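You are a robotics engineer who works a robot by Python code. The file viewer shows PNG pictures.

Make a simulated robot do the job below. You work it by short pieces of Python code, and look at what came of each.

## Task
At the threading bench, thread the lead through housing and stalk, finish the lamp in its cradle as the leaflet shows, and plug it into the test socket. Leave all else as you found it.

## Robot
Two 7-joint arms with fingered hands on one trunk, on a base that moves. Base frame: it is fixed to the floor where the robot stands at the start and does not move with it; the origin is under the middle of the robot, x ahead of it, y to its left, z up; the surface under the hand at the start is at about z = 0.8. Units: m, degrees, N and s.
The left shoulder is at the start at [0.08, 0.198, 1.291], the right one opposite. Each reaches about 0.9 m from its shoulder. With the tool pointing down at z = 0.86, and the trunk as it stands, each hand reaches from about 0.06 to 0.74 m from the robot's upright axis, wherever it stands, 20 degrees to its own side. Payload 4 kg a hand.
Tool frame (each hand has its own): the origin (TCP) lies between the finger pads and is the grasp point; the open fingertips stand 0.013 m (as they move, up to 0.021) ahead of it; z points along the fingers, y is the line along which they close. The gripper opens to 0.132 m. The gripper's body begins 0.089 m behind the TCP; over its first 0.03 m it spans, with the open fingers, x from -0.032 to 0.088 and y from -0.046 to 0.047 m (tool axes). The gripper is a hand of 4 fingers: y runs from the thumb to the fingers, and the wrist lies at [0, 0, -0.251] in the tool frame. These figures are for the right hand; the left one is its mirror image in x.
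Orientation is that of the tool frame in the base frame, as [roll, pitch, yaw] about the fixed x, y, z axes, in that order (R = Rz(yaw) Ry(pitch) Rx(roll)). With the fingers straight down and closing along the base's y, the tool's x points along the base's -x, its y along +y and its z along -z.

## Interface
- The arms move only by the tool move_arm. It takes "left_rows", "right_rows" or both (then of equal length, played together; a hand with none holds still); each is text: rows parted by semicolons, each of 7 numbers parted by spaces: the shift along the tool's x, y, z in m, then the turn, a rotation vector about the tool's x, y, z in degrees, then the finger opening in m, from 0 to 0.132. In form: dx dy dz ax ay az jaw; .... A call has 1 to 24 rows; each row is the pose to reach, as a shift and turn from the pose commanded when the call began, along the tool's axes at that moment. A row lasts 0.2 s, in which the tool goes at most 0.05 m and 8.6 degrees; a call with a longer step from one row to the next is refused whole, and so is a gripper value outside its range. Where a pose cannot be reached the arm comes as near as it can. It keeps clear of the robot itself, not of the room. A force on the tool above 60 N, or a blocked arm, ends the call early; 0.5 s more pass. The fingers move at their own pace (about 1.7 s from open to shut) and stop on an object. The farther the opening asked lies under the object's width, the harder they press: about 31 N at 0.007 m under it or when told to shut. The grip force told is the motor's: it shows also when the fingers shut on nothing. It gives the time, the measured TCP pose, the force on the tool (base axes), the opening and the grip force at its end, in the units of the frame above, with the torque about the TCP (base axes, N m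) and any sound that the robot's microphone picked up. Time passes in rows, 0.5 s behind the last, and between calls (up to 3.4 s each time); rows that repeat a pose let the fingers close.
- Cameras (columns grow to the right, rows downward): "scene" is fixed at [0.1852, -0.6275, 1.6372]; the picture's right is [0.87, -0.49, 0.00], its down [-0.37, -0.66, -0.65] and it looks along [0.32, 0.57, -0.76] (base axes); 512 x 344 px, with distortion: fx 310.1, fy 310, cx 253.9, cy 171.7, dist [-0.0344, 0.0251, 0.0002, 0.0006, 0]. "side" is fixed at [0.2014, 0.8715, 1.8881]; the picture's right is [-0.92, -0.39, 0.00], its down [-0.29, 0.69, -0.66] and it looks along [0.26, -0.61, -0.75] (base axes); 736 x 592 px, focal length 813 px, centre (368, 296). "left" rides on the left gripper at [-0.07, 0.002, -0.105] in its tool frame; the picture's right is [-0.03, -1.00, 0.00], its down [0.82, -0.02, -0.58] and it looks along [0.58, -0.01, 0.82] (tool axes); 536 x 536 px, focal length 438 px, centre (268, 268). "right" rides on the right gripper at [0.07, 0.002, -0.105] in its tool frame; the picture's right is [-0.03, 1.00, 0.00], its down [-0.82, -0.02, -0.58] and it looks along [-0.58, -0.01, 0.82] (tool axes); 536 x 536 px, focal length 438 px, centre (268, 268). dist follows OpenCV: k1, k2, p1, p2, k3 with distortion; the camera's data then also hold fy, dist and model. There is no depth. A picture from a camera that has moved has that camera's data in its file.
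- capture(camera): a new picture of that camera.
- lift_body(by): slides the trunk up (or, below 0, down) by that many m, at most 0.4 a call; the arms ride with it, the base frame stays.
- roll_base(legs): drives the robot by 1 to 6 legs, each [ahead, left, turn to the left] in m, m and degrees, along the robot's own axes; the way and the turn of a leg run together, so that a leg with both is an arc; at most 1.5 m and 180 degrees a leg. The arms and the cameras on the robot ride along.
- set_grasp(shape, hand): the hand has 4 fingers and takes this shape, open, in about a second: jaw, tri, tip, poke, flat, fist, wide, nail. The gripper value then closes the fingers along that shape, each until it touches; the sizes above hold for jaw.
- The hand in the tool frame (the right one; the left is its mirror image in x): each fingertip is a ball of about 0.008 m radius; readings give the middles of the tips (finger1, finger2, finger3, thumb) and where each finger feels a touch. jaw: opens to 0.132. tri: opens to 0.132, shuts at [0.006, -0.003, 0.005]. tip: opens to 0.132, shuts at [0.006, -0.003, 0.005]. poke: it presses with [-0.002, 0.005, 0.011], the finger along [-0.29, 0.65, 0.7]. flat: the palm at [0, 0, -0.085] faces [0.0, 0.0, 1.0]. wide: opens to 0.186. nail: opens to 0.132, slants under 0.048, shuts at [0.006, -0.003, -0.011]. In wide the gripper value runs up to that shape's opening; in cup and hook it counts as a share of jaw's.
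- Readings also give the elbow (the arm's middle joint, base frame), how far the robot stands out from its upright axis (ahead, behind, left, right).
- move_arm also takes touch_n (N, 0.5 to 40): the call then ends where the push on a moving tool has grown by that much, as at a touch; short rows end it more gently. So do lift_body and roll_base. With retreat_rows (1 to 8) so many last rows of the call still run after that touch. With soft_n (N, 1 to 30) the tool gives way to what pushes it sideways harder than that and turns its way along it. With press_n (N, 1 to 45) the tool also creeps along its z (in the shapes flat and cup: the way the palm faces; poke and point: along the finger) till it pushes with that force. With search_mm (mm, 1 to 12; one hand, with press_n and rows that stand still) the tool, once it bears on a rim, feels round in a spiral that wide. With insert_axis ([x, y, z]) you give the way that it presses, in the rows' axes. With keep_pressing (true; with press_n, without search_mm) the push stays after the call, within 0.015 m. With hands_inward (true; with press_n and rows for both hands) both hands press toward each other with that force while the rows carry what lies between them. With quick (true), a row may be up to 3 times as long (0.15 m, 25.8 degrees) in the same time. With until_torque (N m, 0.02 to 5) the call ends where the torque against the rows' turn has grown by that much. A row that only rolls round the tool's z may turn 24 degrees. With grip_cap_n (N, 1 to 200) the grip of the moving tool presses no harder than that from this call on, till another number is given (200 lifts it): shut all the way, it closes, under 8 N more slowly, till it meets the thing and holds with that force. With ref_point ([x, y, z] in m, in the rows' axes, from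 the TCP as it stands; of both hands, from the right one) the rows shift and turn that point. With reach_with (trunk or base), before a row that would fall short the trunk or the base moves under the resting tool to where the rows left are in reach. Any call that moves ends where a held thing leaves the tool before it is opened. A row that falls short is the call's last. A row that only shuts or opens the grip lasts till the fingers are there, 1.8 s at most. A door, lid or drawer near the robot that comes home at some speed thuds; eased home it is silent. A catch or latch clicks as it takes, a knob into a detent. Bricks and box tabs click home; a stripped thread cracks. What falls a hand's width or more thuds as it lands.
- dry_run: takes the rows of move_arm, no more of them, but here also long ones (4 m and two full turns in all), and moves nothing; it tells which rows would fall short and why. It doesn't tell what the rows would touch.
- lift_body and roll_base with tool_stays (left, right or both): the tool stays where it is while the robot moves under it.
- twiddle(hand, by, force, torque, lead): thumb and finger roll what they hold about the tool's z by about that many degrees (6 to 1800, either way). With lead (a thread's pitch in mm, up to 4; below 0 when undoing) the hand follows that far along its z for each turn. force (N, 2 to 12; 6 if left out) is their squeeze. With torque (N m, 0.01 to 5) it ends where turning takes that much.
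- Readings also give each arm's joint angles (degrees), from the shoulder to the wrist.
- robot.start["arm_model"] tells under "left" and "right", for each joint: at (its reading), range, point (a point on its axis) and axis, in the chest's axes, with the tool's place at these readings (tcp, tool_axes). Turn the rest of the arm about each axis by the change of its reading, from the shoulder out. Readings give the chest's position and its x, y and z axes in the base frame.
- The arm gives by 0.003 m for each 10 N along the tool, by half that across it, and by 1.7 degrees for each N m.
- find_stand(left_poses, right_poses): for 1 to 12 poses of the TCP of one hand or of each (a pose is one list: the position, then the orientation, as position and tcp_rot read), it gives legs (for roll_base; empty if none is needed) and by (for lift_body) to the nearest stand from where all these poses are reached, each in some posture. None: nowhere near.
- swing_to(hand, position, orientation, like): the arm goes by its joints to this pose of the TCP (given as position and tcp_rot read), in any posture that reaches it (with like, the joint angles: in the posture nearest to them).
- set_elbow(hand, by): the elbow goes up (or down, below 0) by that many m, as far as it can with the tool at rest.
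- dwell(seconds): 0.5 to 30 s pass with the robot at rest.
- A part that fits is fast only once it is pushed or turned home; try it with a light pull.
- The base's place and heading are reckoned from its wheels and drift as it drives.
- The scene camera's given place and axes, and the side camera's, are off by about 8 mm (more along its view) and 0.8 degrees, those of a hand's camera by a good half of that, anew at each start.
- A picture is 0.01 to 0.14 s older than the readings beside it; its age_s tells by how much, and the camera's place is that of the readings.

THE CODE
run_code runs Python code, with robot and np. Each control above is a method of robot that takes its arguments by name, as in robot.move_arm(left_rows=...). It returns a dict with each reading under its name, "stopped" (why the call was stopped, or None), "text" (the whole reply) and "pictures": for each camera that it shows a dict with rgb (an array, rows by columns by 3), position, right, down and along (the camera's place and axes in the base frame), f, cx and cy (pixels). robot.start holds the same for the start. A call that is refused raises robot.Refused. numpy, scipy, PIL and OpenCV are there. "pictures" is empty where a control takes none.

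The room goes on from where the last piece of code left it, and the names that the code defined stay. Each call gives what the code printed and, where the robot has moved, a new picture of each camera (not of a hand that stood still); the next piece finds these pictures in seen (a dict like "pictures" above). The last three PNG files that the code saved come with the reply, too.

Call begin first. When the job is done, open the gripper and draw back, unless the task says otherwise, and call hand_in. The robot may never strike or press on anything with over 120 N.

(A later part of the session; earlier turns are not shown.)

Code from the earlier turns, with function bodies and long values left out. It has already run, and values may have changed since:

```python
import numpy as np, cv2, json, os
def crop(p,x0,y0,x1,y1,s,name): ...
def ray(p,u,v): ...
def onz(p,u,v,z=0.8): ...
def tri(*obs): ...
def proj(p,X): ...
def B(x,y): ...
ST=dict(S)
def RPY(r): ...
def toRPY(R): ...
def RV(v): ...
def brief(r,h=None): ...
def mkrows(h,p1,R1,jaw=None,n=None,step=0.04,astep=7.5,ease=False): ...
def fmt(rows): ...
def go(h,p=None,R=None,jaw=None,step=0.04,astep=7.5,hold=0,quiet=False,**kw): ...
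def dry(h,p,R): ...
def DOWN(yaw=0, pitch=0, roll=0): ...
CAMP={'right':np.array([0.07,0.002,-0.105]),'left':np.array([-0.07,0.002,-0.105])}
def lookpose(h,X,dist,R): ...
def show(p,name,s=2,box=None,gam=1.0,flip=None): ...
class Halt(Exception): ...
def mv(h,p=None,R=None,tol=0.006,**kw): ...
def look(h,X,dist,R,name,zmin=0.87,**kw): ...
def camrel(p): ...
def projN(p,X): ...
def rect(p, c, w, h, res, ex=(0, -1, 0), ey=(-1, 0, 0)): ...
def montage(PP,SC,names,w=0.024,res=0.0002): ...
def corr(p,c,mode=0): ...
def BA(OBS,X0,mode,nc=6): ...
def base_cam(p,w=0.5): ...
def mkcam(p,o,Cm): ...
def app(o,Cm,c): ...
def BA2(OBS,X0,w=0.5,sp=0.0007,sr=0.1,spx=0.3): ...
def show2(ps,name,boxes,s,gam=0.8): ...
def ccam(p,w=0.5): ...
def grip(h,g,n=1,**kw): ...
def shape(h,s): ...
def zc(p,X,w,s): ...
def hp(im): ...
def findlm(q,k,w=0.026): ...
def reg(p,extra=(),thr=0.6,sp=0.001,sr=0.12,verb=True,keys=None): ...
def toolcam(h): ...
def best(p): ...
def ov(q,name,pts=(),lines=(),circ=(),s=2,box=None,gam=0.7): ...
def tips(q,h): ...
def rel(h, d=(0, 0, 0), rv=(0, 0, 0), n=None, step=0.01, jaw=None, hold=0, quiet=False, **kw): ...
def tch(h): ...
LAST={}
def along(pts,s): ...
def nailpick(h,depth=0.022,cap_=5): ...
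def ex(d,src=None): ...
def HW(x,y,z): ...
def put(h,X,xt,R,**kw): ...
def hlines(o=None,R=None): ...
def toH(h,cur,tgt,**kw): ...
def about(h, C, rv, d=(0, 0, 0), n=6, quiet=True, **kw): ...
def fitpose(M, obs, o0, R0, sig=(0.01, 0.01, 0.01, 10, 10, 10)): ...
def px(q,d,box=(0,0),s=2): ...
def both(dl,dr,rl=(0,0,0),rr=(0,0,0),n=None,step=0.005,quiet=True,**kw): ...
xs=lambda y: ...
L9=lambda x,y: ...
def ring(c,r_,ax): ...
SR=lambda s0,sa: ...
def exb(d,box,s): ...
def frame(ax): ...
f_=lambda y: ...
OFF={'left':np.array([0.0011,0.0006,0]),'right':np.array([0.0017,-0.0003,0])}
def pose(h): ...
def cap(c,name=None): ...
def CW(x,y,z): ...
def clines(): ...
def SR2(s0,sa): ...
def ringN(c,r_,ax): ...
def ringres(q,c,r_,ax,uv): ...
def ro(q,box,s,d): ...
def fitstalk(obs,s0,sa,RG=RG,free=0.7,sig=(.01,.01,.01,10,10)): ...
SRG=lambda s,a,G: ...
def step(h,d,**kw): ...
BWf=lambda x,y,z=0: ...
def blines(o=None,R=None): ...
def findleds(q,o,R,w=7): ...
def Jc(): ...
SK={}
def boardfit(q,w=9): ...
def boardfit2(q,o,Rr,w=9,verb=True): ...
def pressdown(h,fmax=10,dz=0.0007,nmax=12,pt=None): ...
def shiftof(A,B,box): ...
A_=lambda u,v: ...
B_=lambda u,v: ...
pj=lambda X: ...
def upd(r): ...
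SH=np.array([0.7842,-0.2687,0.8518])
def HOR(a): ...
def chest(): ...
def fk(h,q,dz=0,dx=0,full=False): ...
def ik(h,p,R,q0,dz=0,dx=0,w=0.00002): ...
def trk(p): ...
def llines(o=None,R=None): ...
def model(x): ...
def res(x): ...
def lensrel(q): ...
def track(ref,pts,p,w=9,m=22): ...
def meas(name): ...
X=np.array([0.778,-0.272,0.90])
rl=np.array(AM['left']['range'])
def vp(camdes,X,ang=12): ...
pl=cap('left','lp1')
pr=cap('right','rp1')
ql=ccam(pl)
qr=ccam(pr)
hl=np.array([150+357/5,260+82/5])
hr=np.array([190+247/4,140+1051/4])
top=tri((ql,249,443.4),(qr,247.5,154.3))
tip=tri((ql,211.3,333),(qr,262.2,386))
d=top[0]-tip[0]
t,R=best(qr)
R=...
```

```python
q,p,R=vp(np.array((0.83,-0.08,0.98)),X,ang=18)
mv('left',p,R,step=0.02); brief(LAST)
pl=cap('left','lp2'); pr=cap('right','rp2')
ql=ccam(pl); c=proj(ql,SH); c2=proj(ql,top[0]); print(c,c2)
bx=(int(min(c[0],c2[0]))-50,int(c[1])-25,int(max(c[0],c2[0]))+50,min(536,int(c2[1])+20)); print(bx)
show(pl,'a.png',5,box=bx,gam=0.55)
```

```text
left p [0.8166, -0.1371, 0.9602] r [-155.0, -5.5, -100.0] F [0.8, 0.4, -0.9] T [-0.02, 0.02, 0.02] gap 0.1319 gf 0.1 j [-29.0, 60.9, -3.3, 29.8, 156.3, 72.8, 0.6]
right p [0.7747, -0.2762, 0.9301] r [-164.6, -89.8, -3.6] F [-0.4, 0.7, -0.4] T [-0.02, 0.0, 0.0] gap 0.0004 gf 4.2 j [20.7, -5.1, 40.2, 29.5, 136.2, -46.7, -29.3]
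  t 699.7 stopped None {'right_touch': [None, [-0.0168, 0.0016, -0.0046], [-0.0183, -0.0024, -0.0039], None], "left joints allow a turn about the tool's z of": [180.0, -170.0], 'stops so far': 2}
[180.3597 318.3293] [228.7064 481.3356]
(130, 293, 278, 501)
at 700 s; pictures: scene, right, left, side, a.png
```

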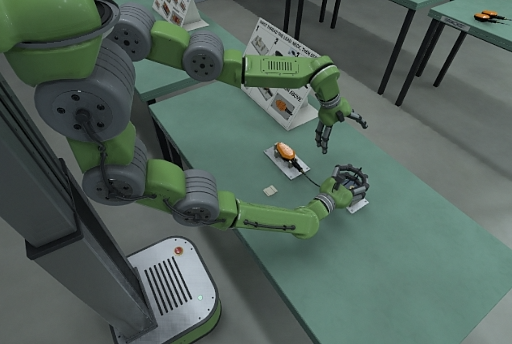

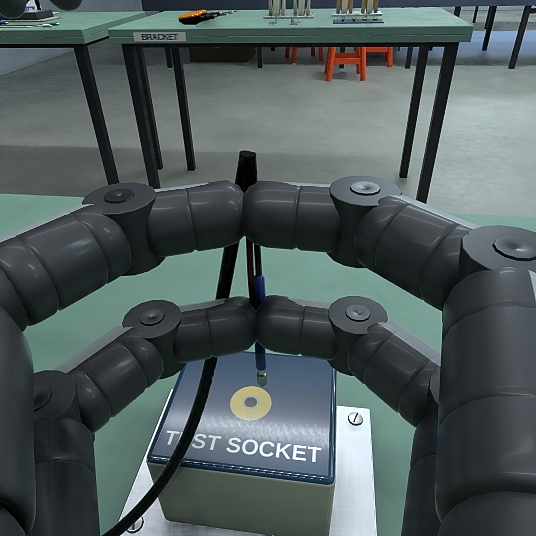

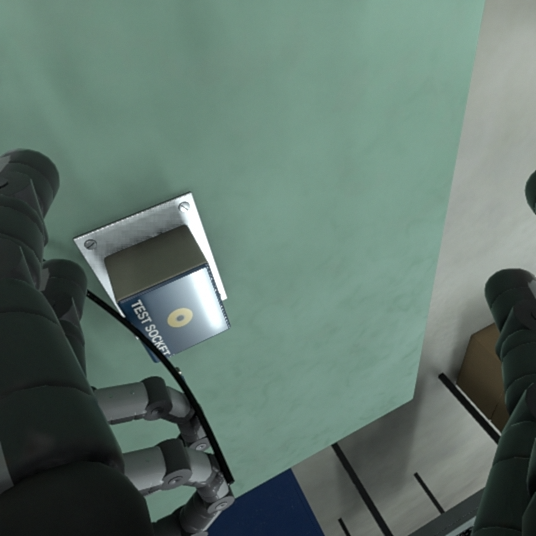

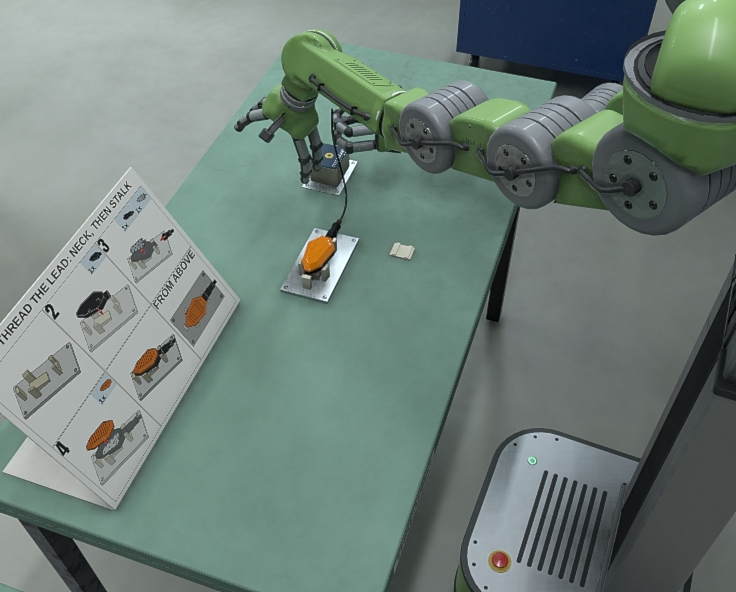

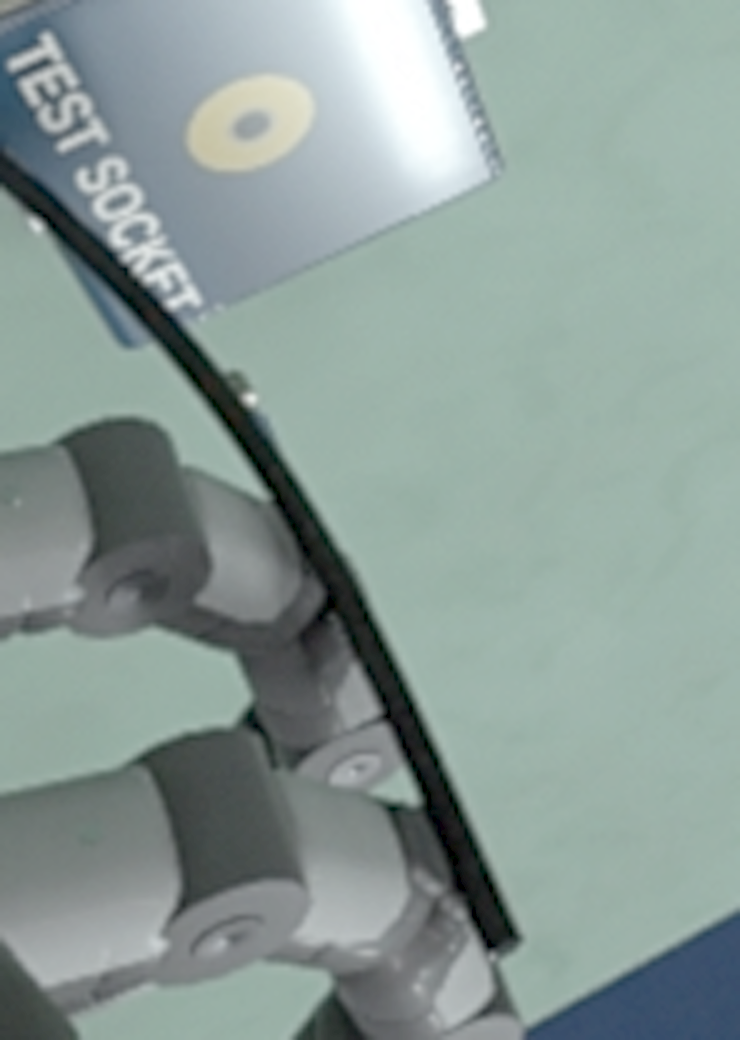

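```python
def ring(p,c0,w=30):
    # centre of the yellow ring
    u0,v0=int(c0[0]),int(c0[1]); im=p['rgb'][v0-w:v0+w,u0-w:u0+w].astype(np.float32)
    im=cv2.resize(im,None,fx=4,fy=4,interpolation=cv2.INTER_CUBIC)
    y=(im[...,0]+im[...,1])/2-im[...,2]
    m=(y>(0.5*np.percentile(y,99.5)+0.5*np.percentile(y,30))).astype(np.uint8)
    cs,_=cv2.findContours(m,cv2.RETR_EXTERNAL,cv2.CHAIN_APPROX_NONE); c=max(cs,key=lambda c:cv2.contourArea(cv2.convexHull(c)))
    hull=cv2.convexHull(c); e=cv2.fitEllipse(hull)
    return np.array([u0-w+(e[0][0]+0.5)/4,v0-w+(e[0][1]+0.5)/4]),np.array(e[1])/4
ql=ccam(pl); qr=ccam(pr)
hl,el=ring(pl,proj(ql,SH),22); hr,er=ring(pr,proj(qr,SH)+[0,3]); print(hl,el,hr,er)
H=tri((ql,*hl),(qr,*hr)); print('hole',H)
top=tri((ql,130+503/5,293+943/5),(qr,247.5,154.3)); tip=tri((ql,130+233/5,293+374/5),(qr,262.2,385.8))
print(top,tip); d=top[0]-tip[0]; print(np.linalg.norm(d),d/np.linalg.norm(d))
t,R=best(qr); print('tool',R.T@(top[0]-t),R.T@(tip[0]-t)); print('tip-hole',tip[0]-H[0])
```

```text
[179.902  317.7374] [17.1449 26.0901] [250.8327 403.13  ] [33.3168 40.9974]
hole (array([ 0.7839, -0.2695,  0.8502]), [0.26, 0.26])
(array([ 0.776 , -0.2758,  0.9593]), [0.58, 0.58]) (array([ 0.7702, -0.2785,  0.8797]), [0.73, 0.73])
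0.07990286202336615 [0.0724 0.0341 0.9968]
tool [ 0.0298 -0.001  -0.0005] [-0.0499  0.0006 -0.0065]
tip-hole [-0.0137 -0.009   0.0295]
at 700 s; pictures: none, as the robot has not moved
```

```python
t0,R0=pose('right'); TIPW=t0+(tip[0]-t); ax=d/np.linalg.norm(d)
TIP2=R0.T@(TIPW-t0); AX2=R0.T@ax; HW=t0+(H[0]-t); print(TIP2,AX2,HW)
rv=np.degrees(np.cross(ax,[0,0,1])); R1=RV(rv)@R0; print(rv,R1@AX2)
for dz in (0.012,-0.015):
    p1=HW+[0,0,dz]-R1@TIP2; print(p1, ik('right',p1-OFF['right'],R1,np.array(ST['right_joint angles'])))
    dry('right',p1,R1)
```

```text
[-0.0499  0.0006 -0.0065] [ 0.997  -0.0195  0.0745] [ 0.7837 -0.2694  0.8508]
[ 1.9542 -4.1466  0.    ] [0.0001 0.     1.    ]
[ 0.7865 -0.2692  0.913 ] (array([ 19.0182,   8.0678,  24.3125,  24.7292, 150.9439, -54.8938, -38.8688]), np.float64(2.6704239255485812e-05))
every row is in reach
right fingertips at the last pose, as now bent (base frame): [[0.774, -0.275, 0.929], [0.778, -0.276, 0.894], [0.774, -0.263, 0.894], [0.772, -0.263, 0.931]]
[ 0.7865 -0.2692  0.886 ] (array([ 19.0171,  20.1766,   9.2577,  20.0957, 157.2398, -61.6781, -43.3661]), np.float64(7.594924970593299e-05))
every row is in reach
right fingertips at the last pose, as now bent (base frame): [[0.774, -0.275, 0.902], [0.778, -0.276, 0.867], [0.774, -0.263, 0.867], [0.772, -0.263, 0.904]]
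at 700 s; pictures: scene, side
```

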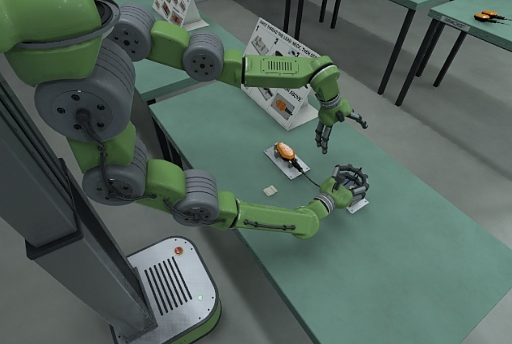

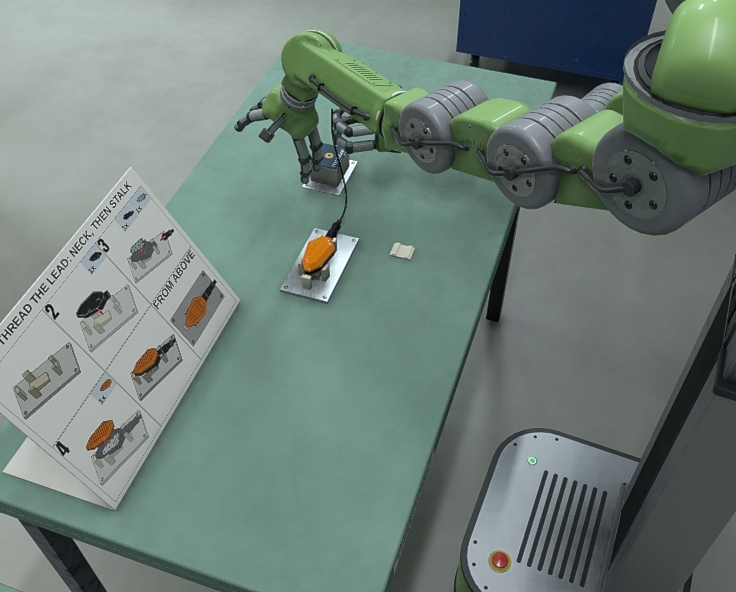

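```python
p1=HW+[0,0,0.009]-R1@TIP2
mv('right',p1,R1,n=10); brief(LAST,'right')
def shots(tag):
    global pl,pr,ql,qr,hl,hr,bl,br_
    pl=cap('left','lp'+tag); pr=cap('right','rp'+tag); ql=ccam(pl); qr=ccam(pr)
    c=proj(ql,SH); bl=(int(c[0])-30,int(c[1])-25,int(c[0])+70,int(c[1])+150)
    c=proj(qr,SH); br_=(int(c[0])-45,int(c[1])-70,int(c[0])+45,int(c[1])+35)
    print(bl,br_)
    show(pl,'a.png',6,box=bl,gam=0.55); show(pr,'b.png',8,box=br_,gam=0.8)
shots('3')
```

```text
right p [0.7847, -0.2687, 0.9064] r [-15.8, -85.9, -152.2] F [0.1, 0.1, -0.5] T [0.01, 0.04, 0.02] gap 0.0004 gf 4.8 j [19.1, 8.0, 23.6, 25.5, 150.5, -54.9, -38.6]
  t 700.4 stopped None {'right_touch': [None, [-0.0167, 0.0019, -0.0036], [-0.0168, -0.0022, -0.0038], None], "right joints allow a turn about the tool's z of": [210.0, -130.0], 'stops so far': 2}
(151, 293, 251, 468) (217, 321, 307, 426)
at 701 s; pictures: scene, right, side, a.png, b.png
```

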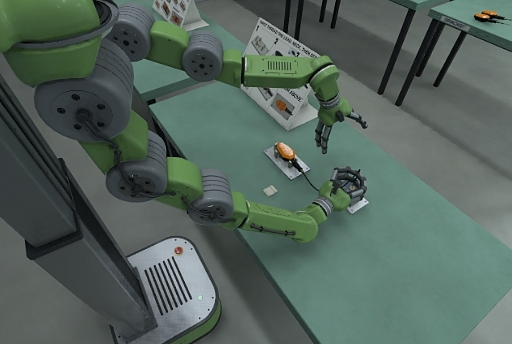

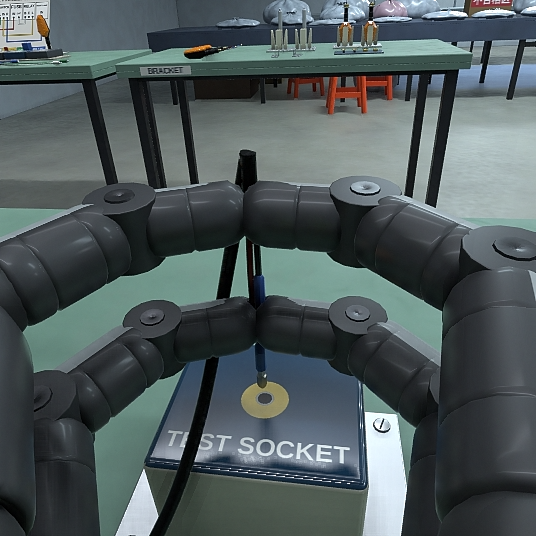

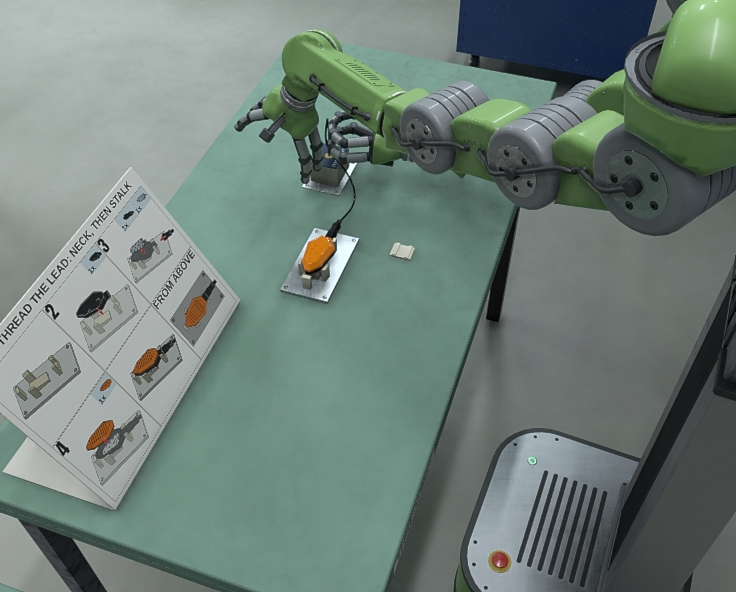

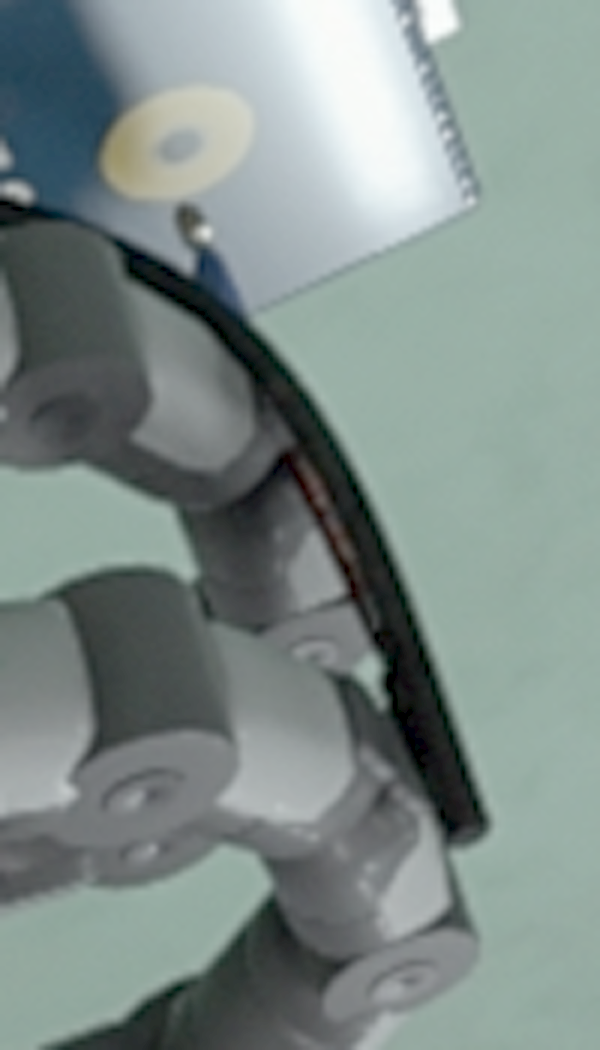

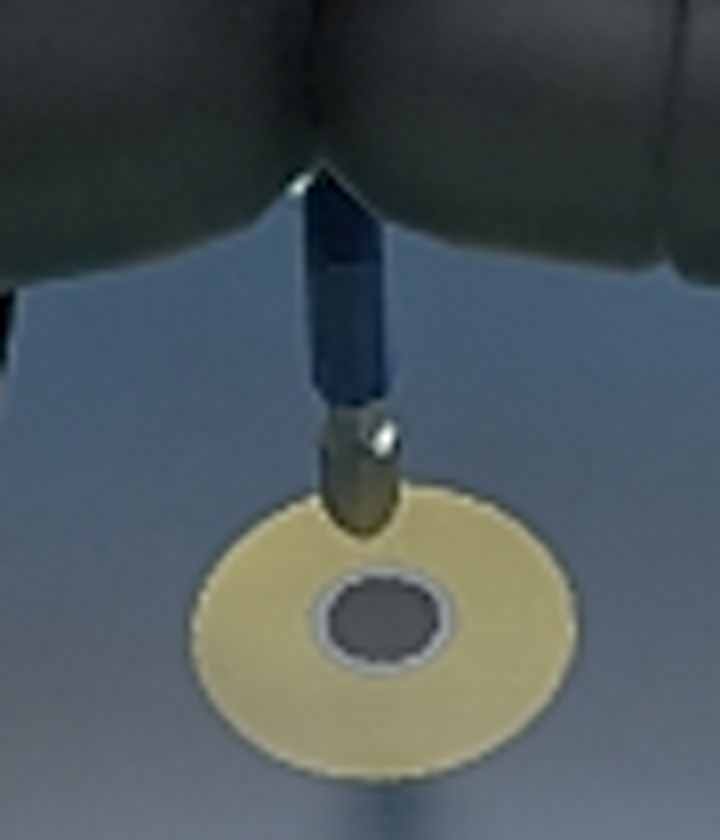

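```python
L=lambda u,v:(ql,bl[0]+u/6,bl[1]+v/6); Rr=lambda u,v:(qr,br_[0]+u/8,br_[1]+v/8)
H=tri(L(178,145),Rr(384,620)); tb=tri(L(189,219),Rr(361,500)); top=tri(L(466,833),(qr,247.9,152.8))
print(H,tb,top); print('tipball-hole',(tb[0]-H[0])*1000); d=top[0]-tb[0]; print(np.linalg.norm(d),d/np.linalg.norm(d))
```

```text
(array([ 0.7841, -0.2697,  0.849 ]), [0.28, 0.28]) (array([ 0.7819, -0.2699,  0.8591]), [0.65, 0.65]) (array([ 0.7839, -0.2695,  0.9371]), [0.62, 0.62])
tipball-hole [-2.2078 -0.1612 10.085 ]
0.07810686675789631 [0.0257 0.0049 0.9997]
at 701 s; pictures: none, as the robot has not moved
```

```python
t0,R0=pose('right')
about('right',t0+R0@TIP2,[0.2,-1.0,0],d=[0.0022,0.0002,-0.005],n=5); brief(LAST,'right')
shots('4')
```

```text
right p [0.7868, -0.2685, 0.9029] r [-11.9, -84.9, -156.0] F [0.1, 0.0, -1.2] T [-0.04, 0.01, -0.02] gap 0.0004 gf 5.0 j [19.1, 12.2, 18.8, 23.7, 153.7, -58.0, -40.4]
  t 701.8 stopped None {'right_touch': [None, [-0.0172, 0.0024, -0.0036], [-0.017, -0.0018, -0.0041], None], "right joints allow a turn about the tool's z of": [210.0, -130.0], 'stops so far': 2}
(151, 293, 251, 468) (213, 319, 303, 424)
at 702 s; pictures: scene, right, side, a.png, b.png
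```

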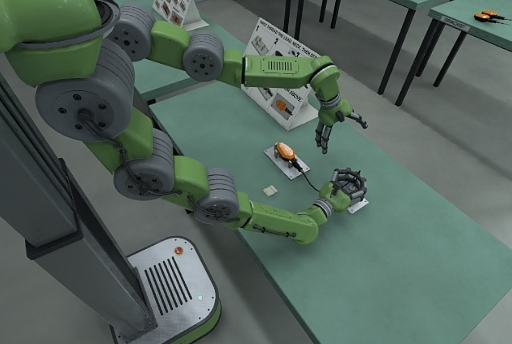

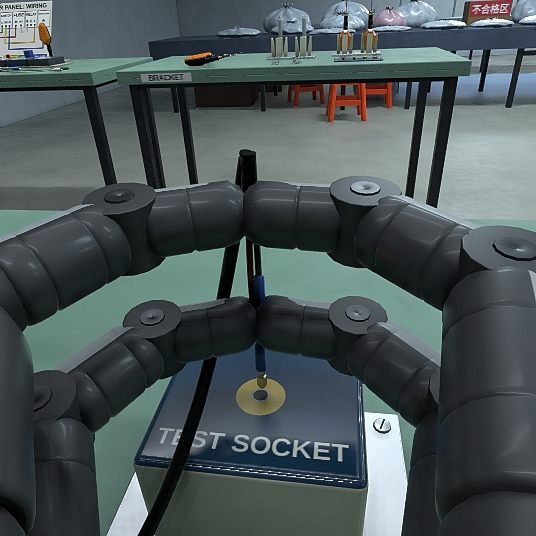

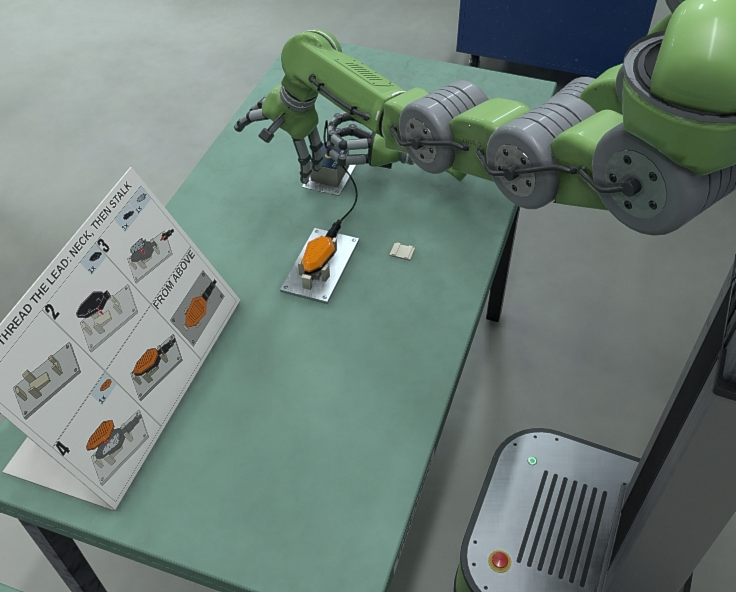

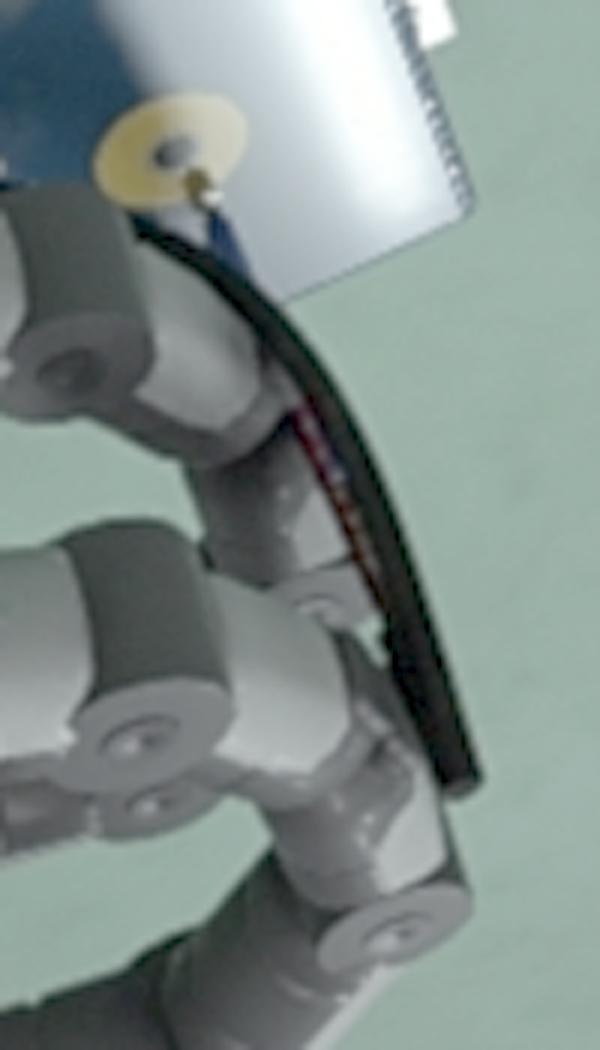

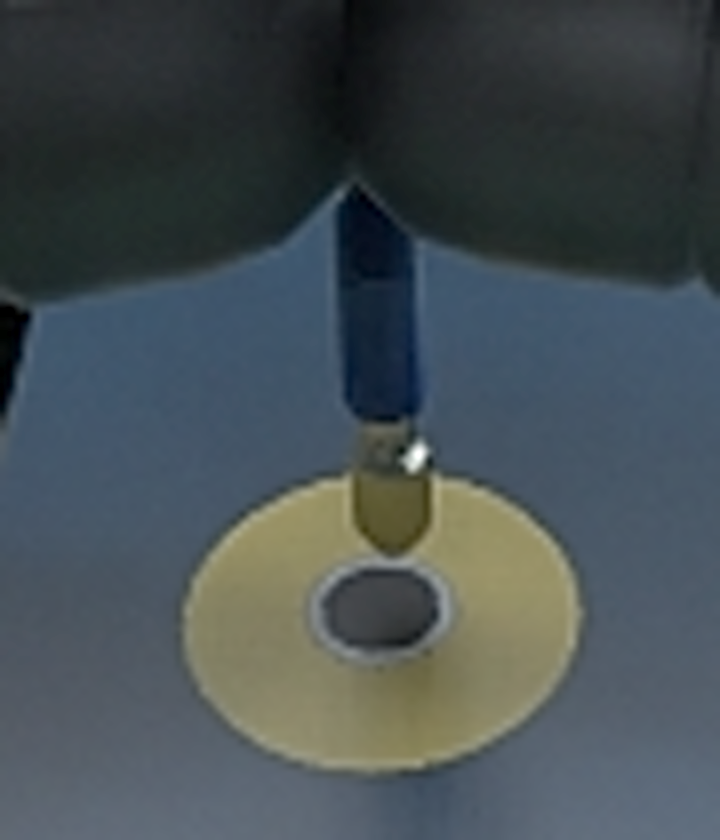

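```python
H=tri(L(172,151),Rr(382,610)); tb=tri(L(197,181),Rr(391,518)); top=tri(L(462,788),(qr,247.7,152.5))
print(H,tb,top); off=tb[0]-H[0]; print('tipball-hole',off*1000); d=top[0]-tb[0]; print(np.linalg.norm(d),d/np.linalg.norm(d))
```

```text
(array([ 0.7834, -0.2695,  0.8501]), [0.08, 0.08]) (array([ 0.7844, -0.27  ,  0.8548]), [0.36, 0.36]) (array([ 0.7851, -0.2701,  0.9329]), [0.65, 0.65])
tipball-hole [ 1.0543 -0.5448  4.7083]
0.07808907229211177 [ 0.0092 -0.0014  1.    ]
at 702 s; pictures: none, as the robot has not moved
```

```python
r=rel('right',[-0.0009,0.0005,-0.0015],n=2,hold=2); print(r.get('right_mean force'))
shots('5')
```

```text
right p [0.7864, -0.2681, 0.9027] r [-12.0, -85.0, -156.1] F [0.4, -0.9, -0.4] T [0.01, 0.02, -0.02] gap 0.0004 gf 4.9 j [19.0, 12.4, 18.4, 23.6, 154.0, -58.2, -40.7]
  t 702.7 stopped None {'left_mean force': [0.41, -0.19, -0.55], 'right_mean force': [0.19, 0.38, 0.28], 'right_touch': [None, [-0.0167, 0.0019, -0.0045], [-0.0169, -0.0015, -0.0042], None], "right joints allow a turn about the tool's z of": [210.0, -130.0], 'stops so far': 2}
[0.19, 0.38, 0.28]
(151, 293, 251, 468) (215, 318, 305, 423)
at 703 s; pictures: scene, side, a.png, b.png
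```

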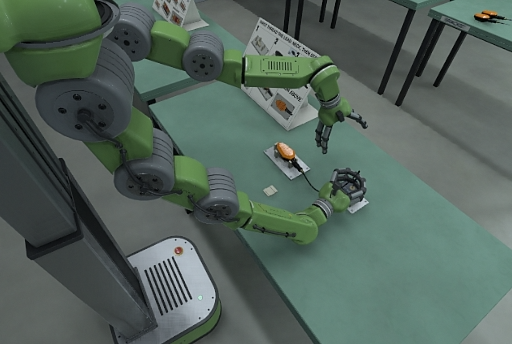

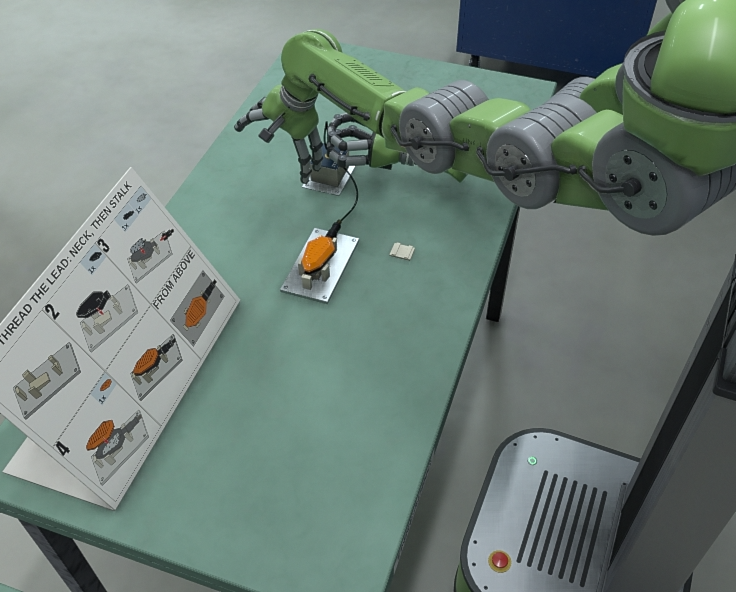

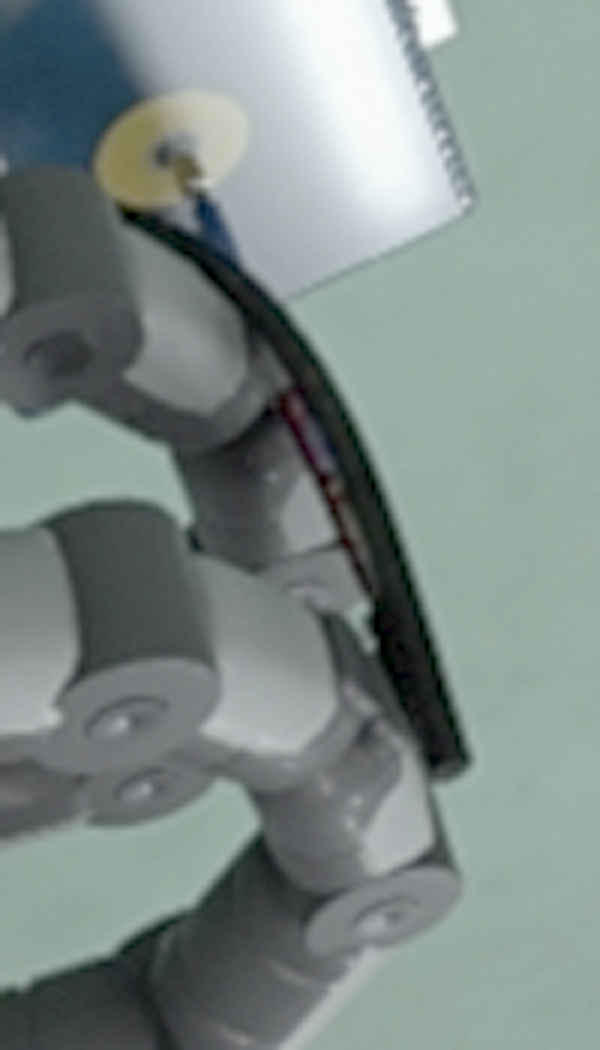

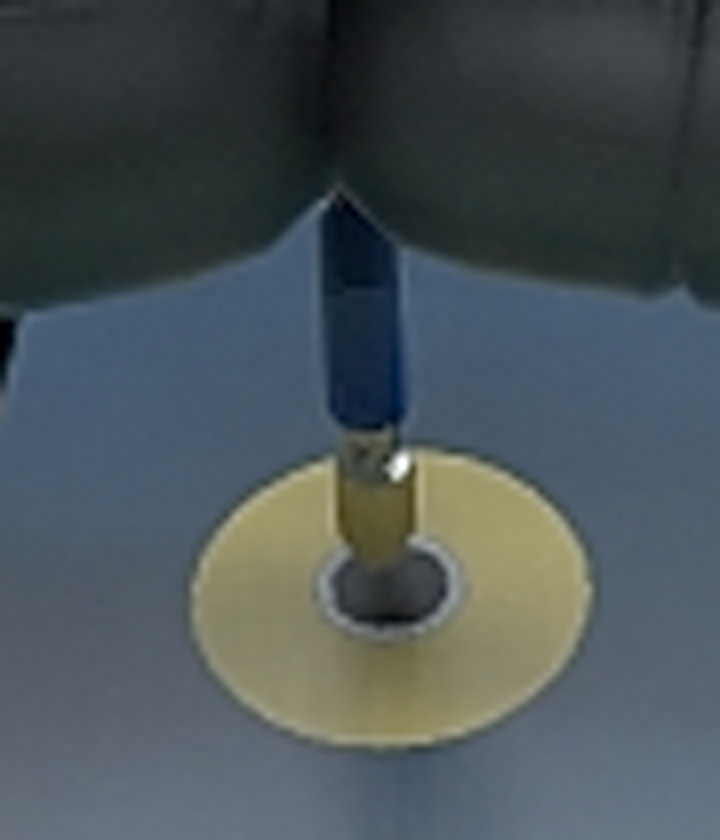

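```python
r=rel('right',[0,-0.0002,-0.0015],n=2,hold=3,touch_n=4); 
r=rel('right',[0,0,-0.0015],n=2,hold=3,touch_n=4); 
shots('6')
```

```text
right p [0.786, -0.2672, 0.9006] r [-11.9, -85.0, -156.1] F [-0.4, -0.4, 0.1] T [0.0, 0.04, 0.02] gap 0.0004 gf 5.3 j [18.9, 13.1, 17.6, 23.3, 154.4, -58.5, -41.0]
  t 703.9 stopped None {'left_mean force': [0.14, 0.16, 0.13], 'right_mean force': [-0.41, -0.32, 0.07], 'right_touch': [None, [-0.0173, 0.0023, -0.004], [-0.0168, -0.0021, -0.0037], None], "right joints allow a turn about the tool's z of": [210.0, -130.0], 'stops so far': 2}
right p [0.7865, -0.2669, 0.8988] r [-12.0, -85.1, -156.1] F [-0.1, -0.3, -0.4] T [0.0, 0.02, -0.04] gap 0.0004 gf 4.6 j [18.9, 13.6, 17.0, 23.1, 154.7, -58.8, -41.2]
  t 705.1 stopped None {'left_mean force': [-0.06, 0.33, 0.33], 'right_mean force': [0.05, -0.27, 0.24], 'right_touch': [None, [-0.017, 0.0021, -0.0045], [-0.0168, -0.0016, -0.0039], None], "right joints allow a turn about the tool's z of": [210.0, -130.0], 'stops so far': 2}
(151, 293, 251, 468) (218, 310, 308, 415)
at 705 s; pictures: scene, side, a.png, b.png
```

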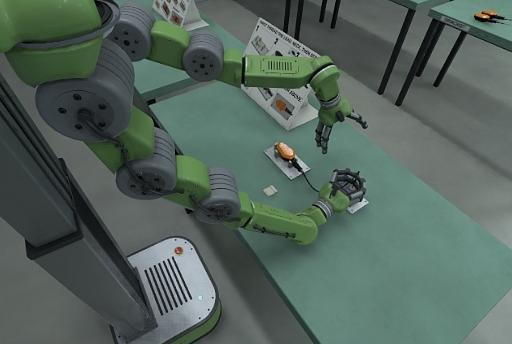

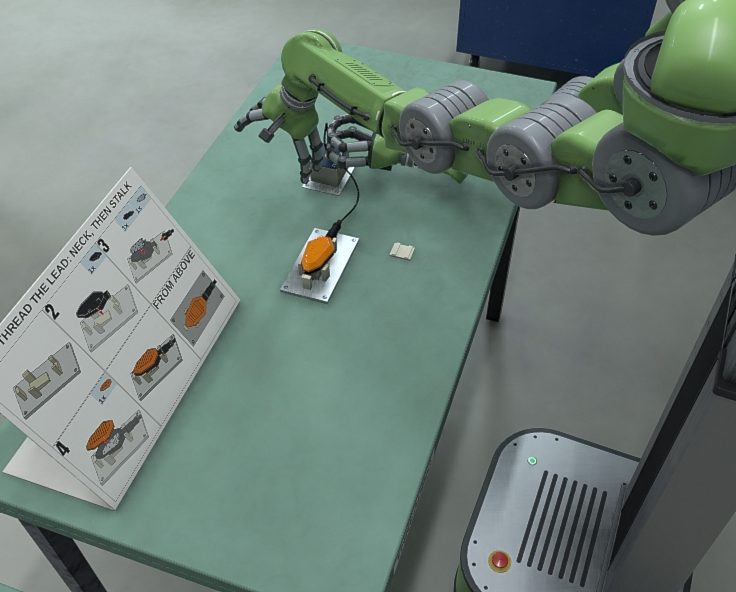

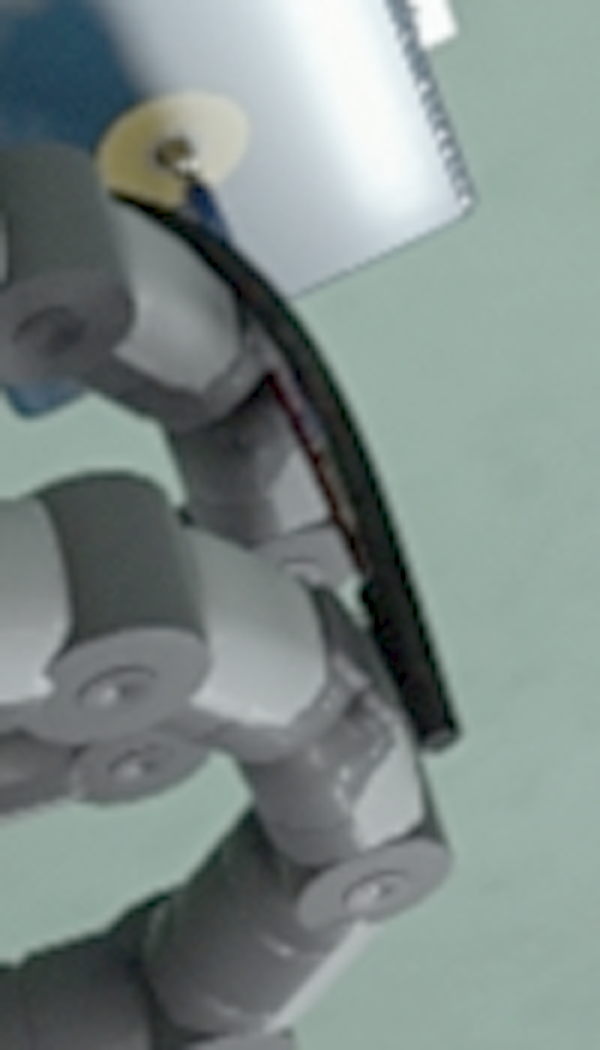

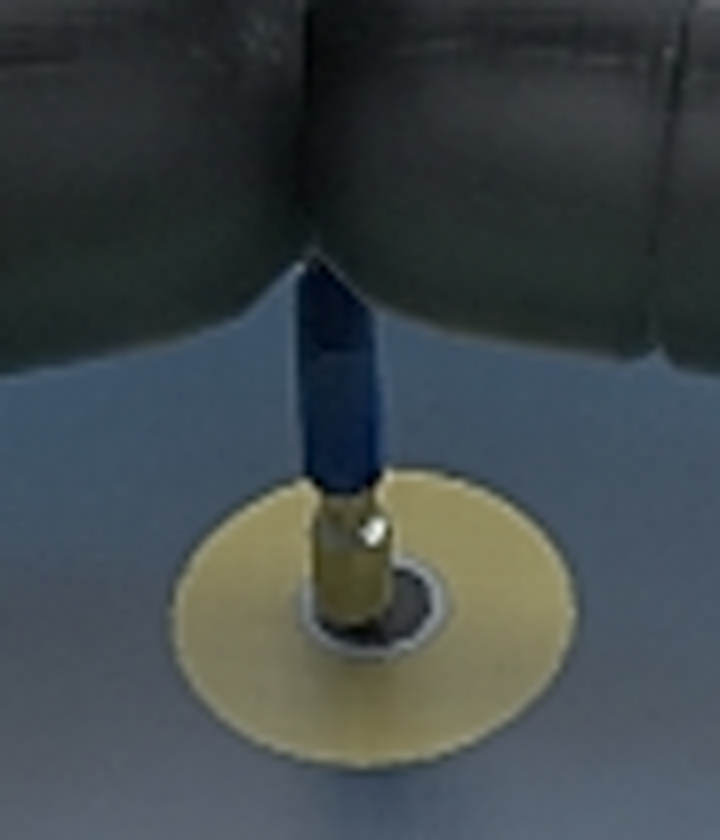

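```python
def dn(d,tn=4):
    r=rel('right',d,n=2,hold=3,touch_n=tn,quiet=True); print(ST['right_position'],r.get('right_mean force'),'gf',ST['right_finger_force'],r.get('right_touch'),r['stopped']); return r
dn([0.0001,-0.0009,-0.0005]); dn([0,-0.0001,-0.0017]); dn([0,-0.0001,-0.0017])
shots('7')
```

```text
[0.7855, -0.2682, 0.8996] [-0.13, -0.01, -0.05] gf 5.0 [None, [-0.0167, 0.0025, -0.0039], [-0.018, -0.0009, -0.0037], None] None
[0.7857, -0.2685, 0.8978] [0.08, -0.34, -0.06] gf 5.2 [None, [-0.0178, 0.0019, -0.0043], [-0.017, -0.0024, -0.0041], None] None
[0.7852, -0.2688, 0.8972] [0.08, -0.17, 0.16] gf 5.0 [None, [-0.0172, 0.0015, -0.004], [-0.0176, -0.0019, -0.0032], None] None
(151, 293, 251, 468) (215, 302, 305, 407)
at 709 s; pictures: scene, side, a.png, b.png
```

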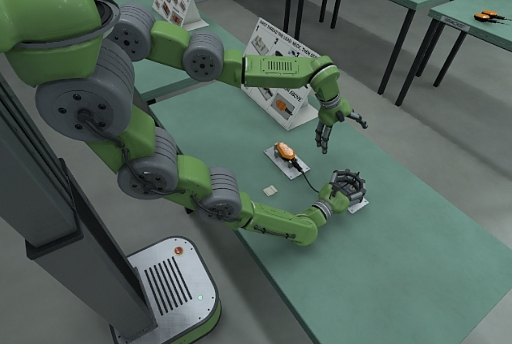

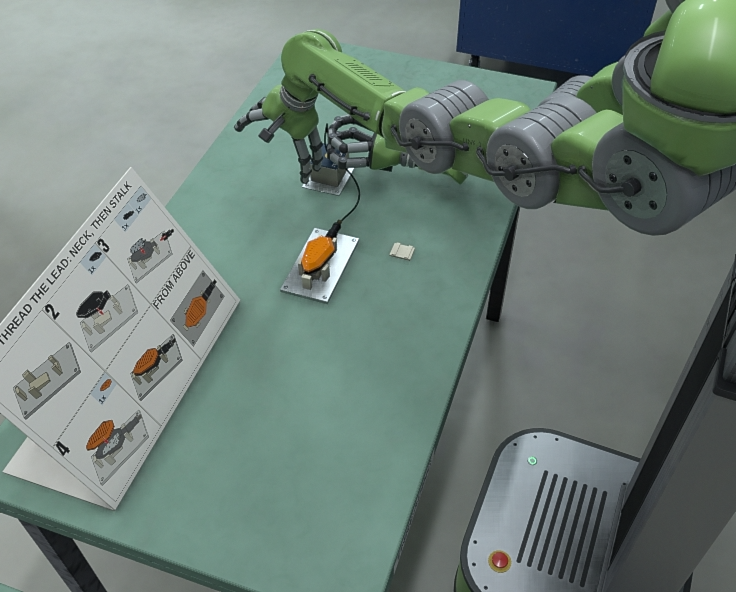

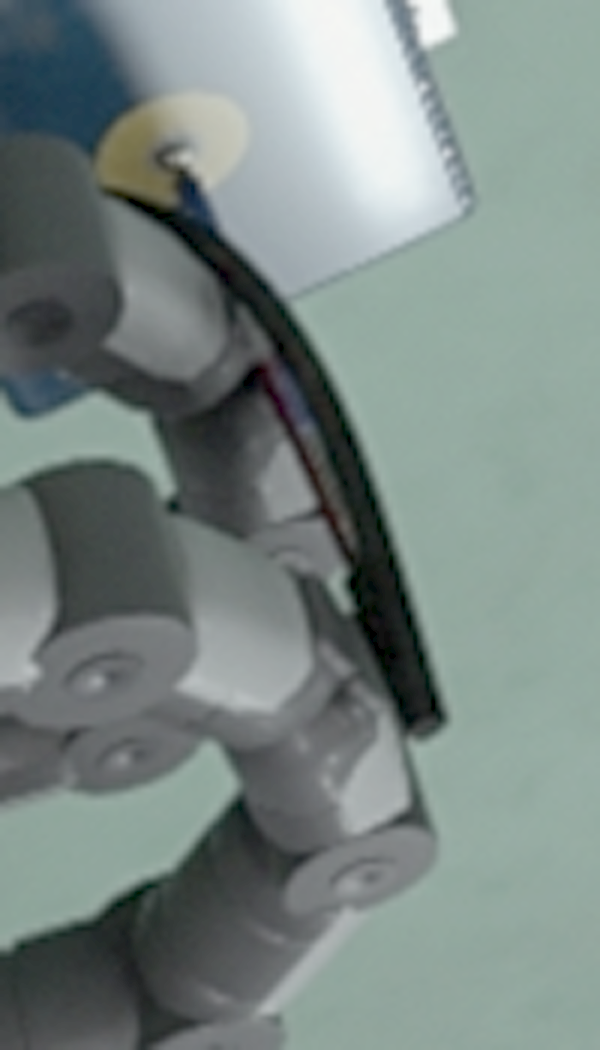

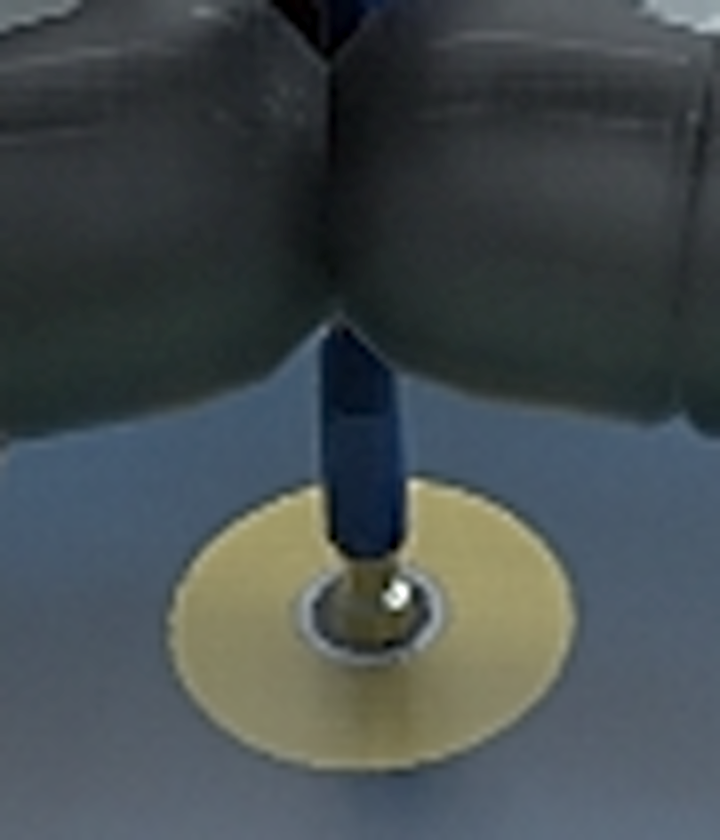

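```python
for i in range(5):
    r=dn([0.0001,0,-0.0012],tn=6)
    if r.get('heard') or r['stopped'] or r['right_mean force'][2]>2: break
shots('8')
```

```text
[0.7855, -0.2692, 0.8967] [-0.16, 0.8, 0.31] gf 5.1 [None, [-0.0166, 0.0018, -0.0048], [-0.0173, -0.0019, -0.0033], None] None
[0.7857, -0.2691, 0.8939] [0.27, 0.59, 0.53] gf 4.9 [None, [-0.0165, 0.0016, -0.0038], [-0.0178, -0.0017, -0.0036], None] None
[0.7865, -0.2679, 0.8931] [0.23, 0.0, -0.15] gf 4.3 [None, [-0.0166, 0.0027, -0.0043], [-0.0164, -0.0018, -0.004], None] None
[0.7868, -0.2681, 0.8922] [-0.04, 0.38, 0.47] gf 4.9 [None, [-0.0157, 0.0012, -0.0042], [-0.0179, -0.0027, -0.0045], None] None
[0.7871, -0.2692, 0.8896] [-0.58, 0.27, 0.34] gf 5.2 [None, [-0.0161, 0.002, -0.0047], [-0.0167, -0.002, -0.0045], None] None
(151, 293, 251, 468) (210, 290, 300, 395)
at 715 s; pictures: scene, right, side, a.png, b.png
```

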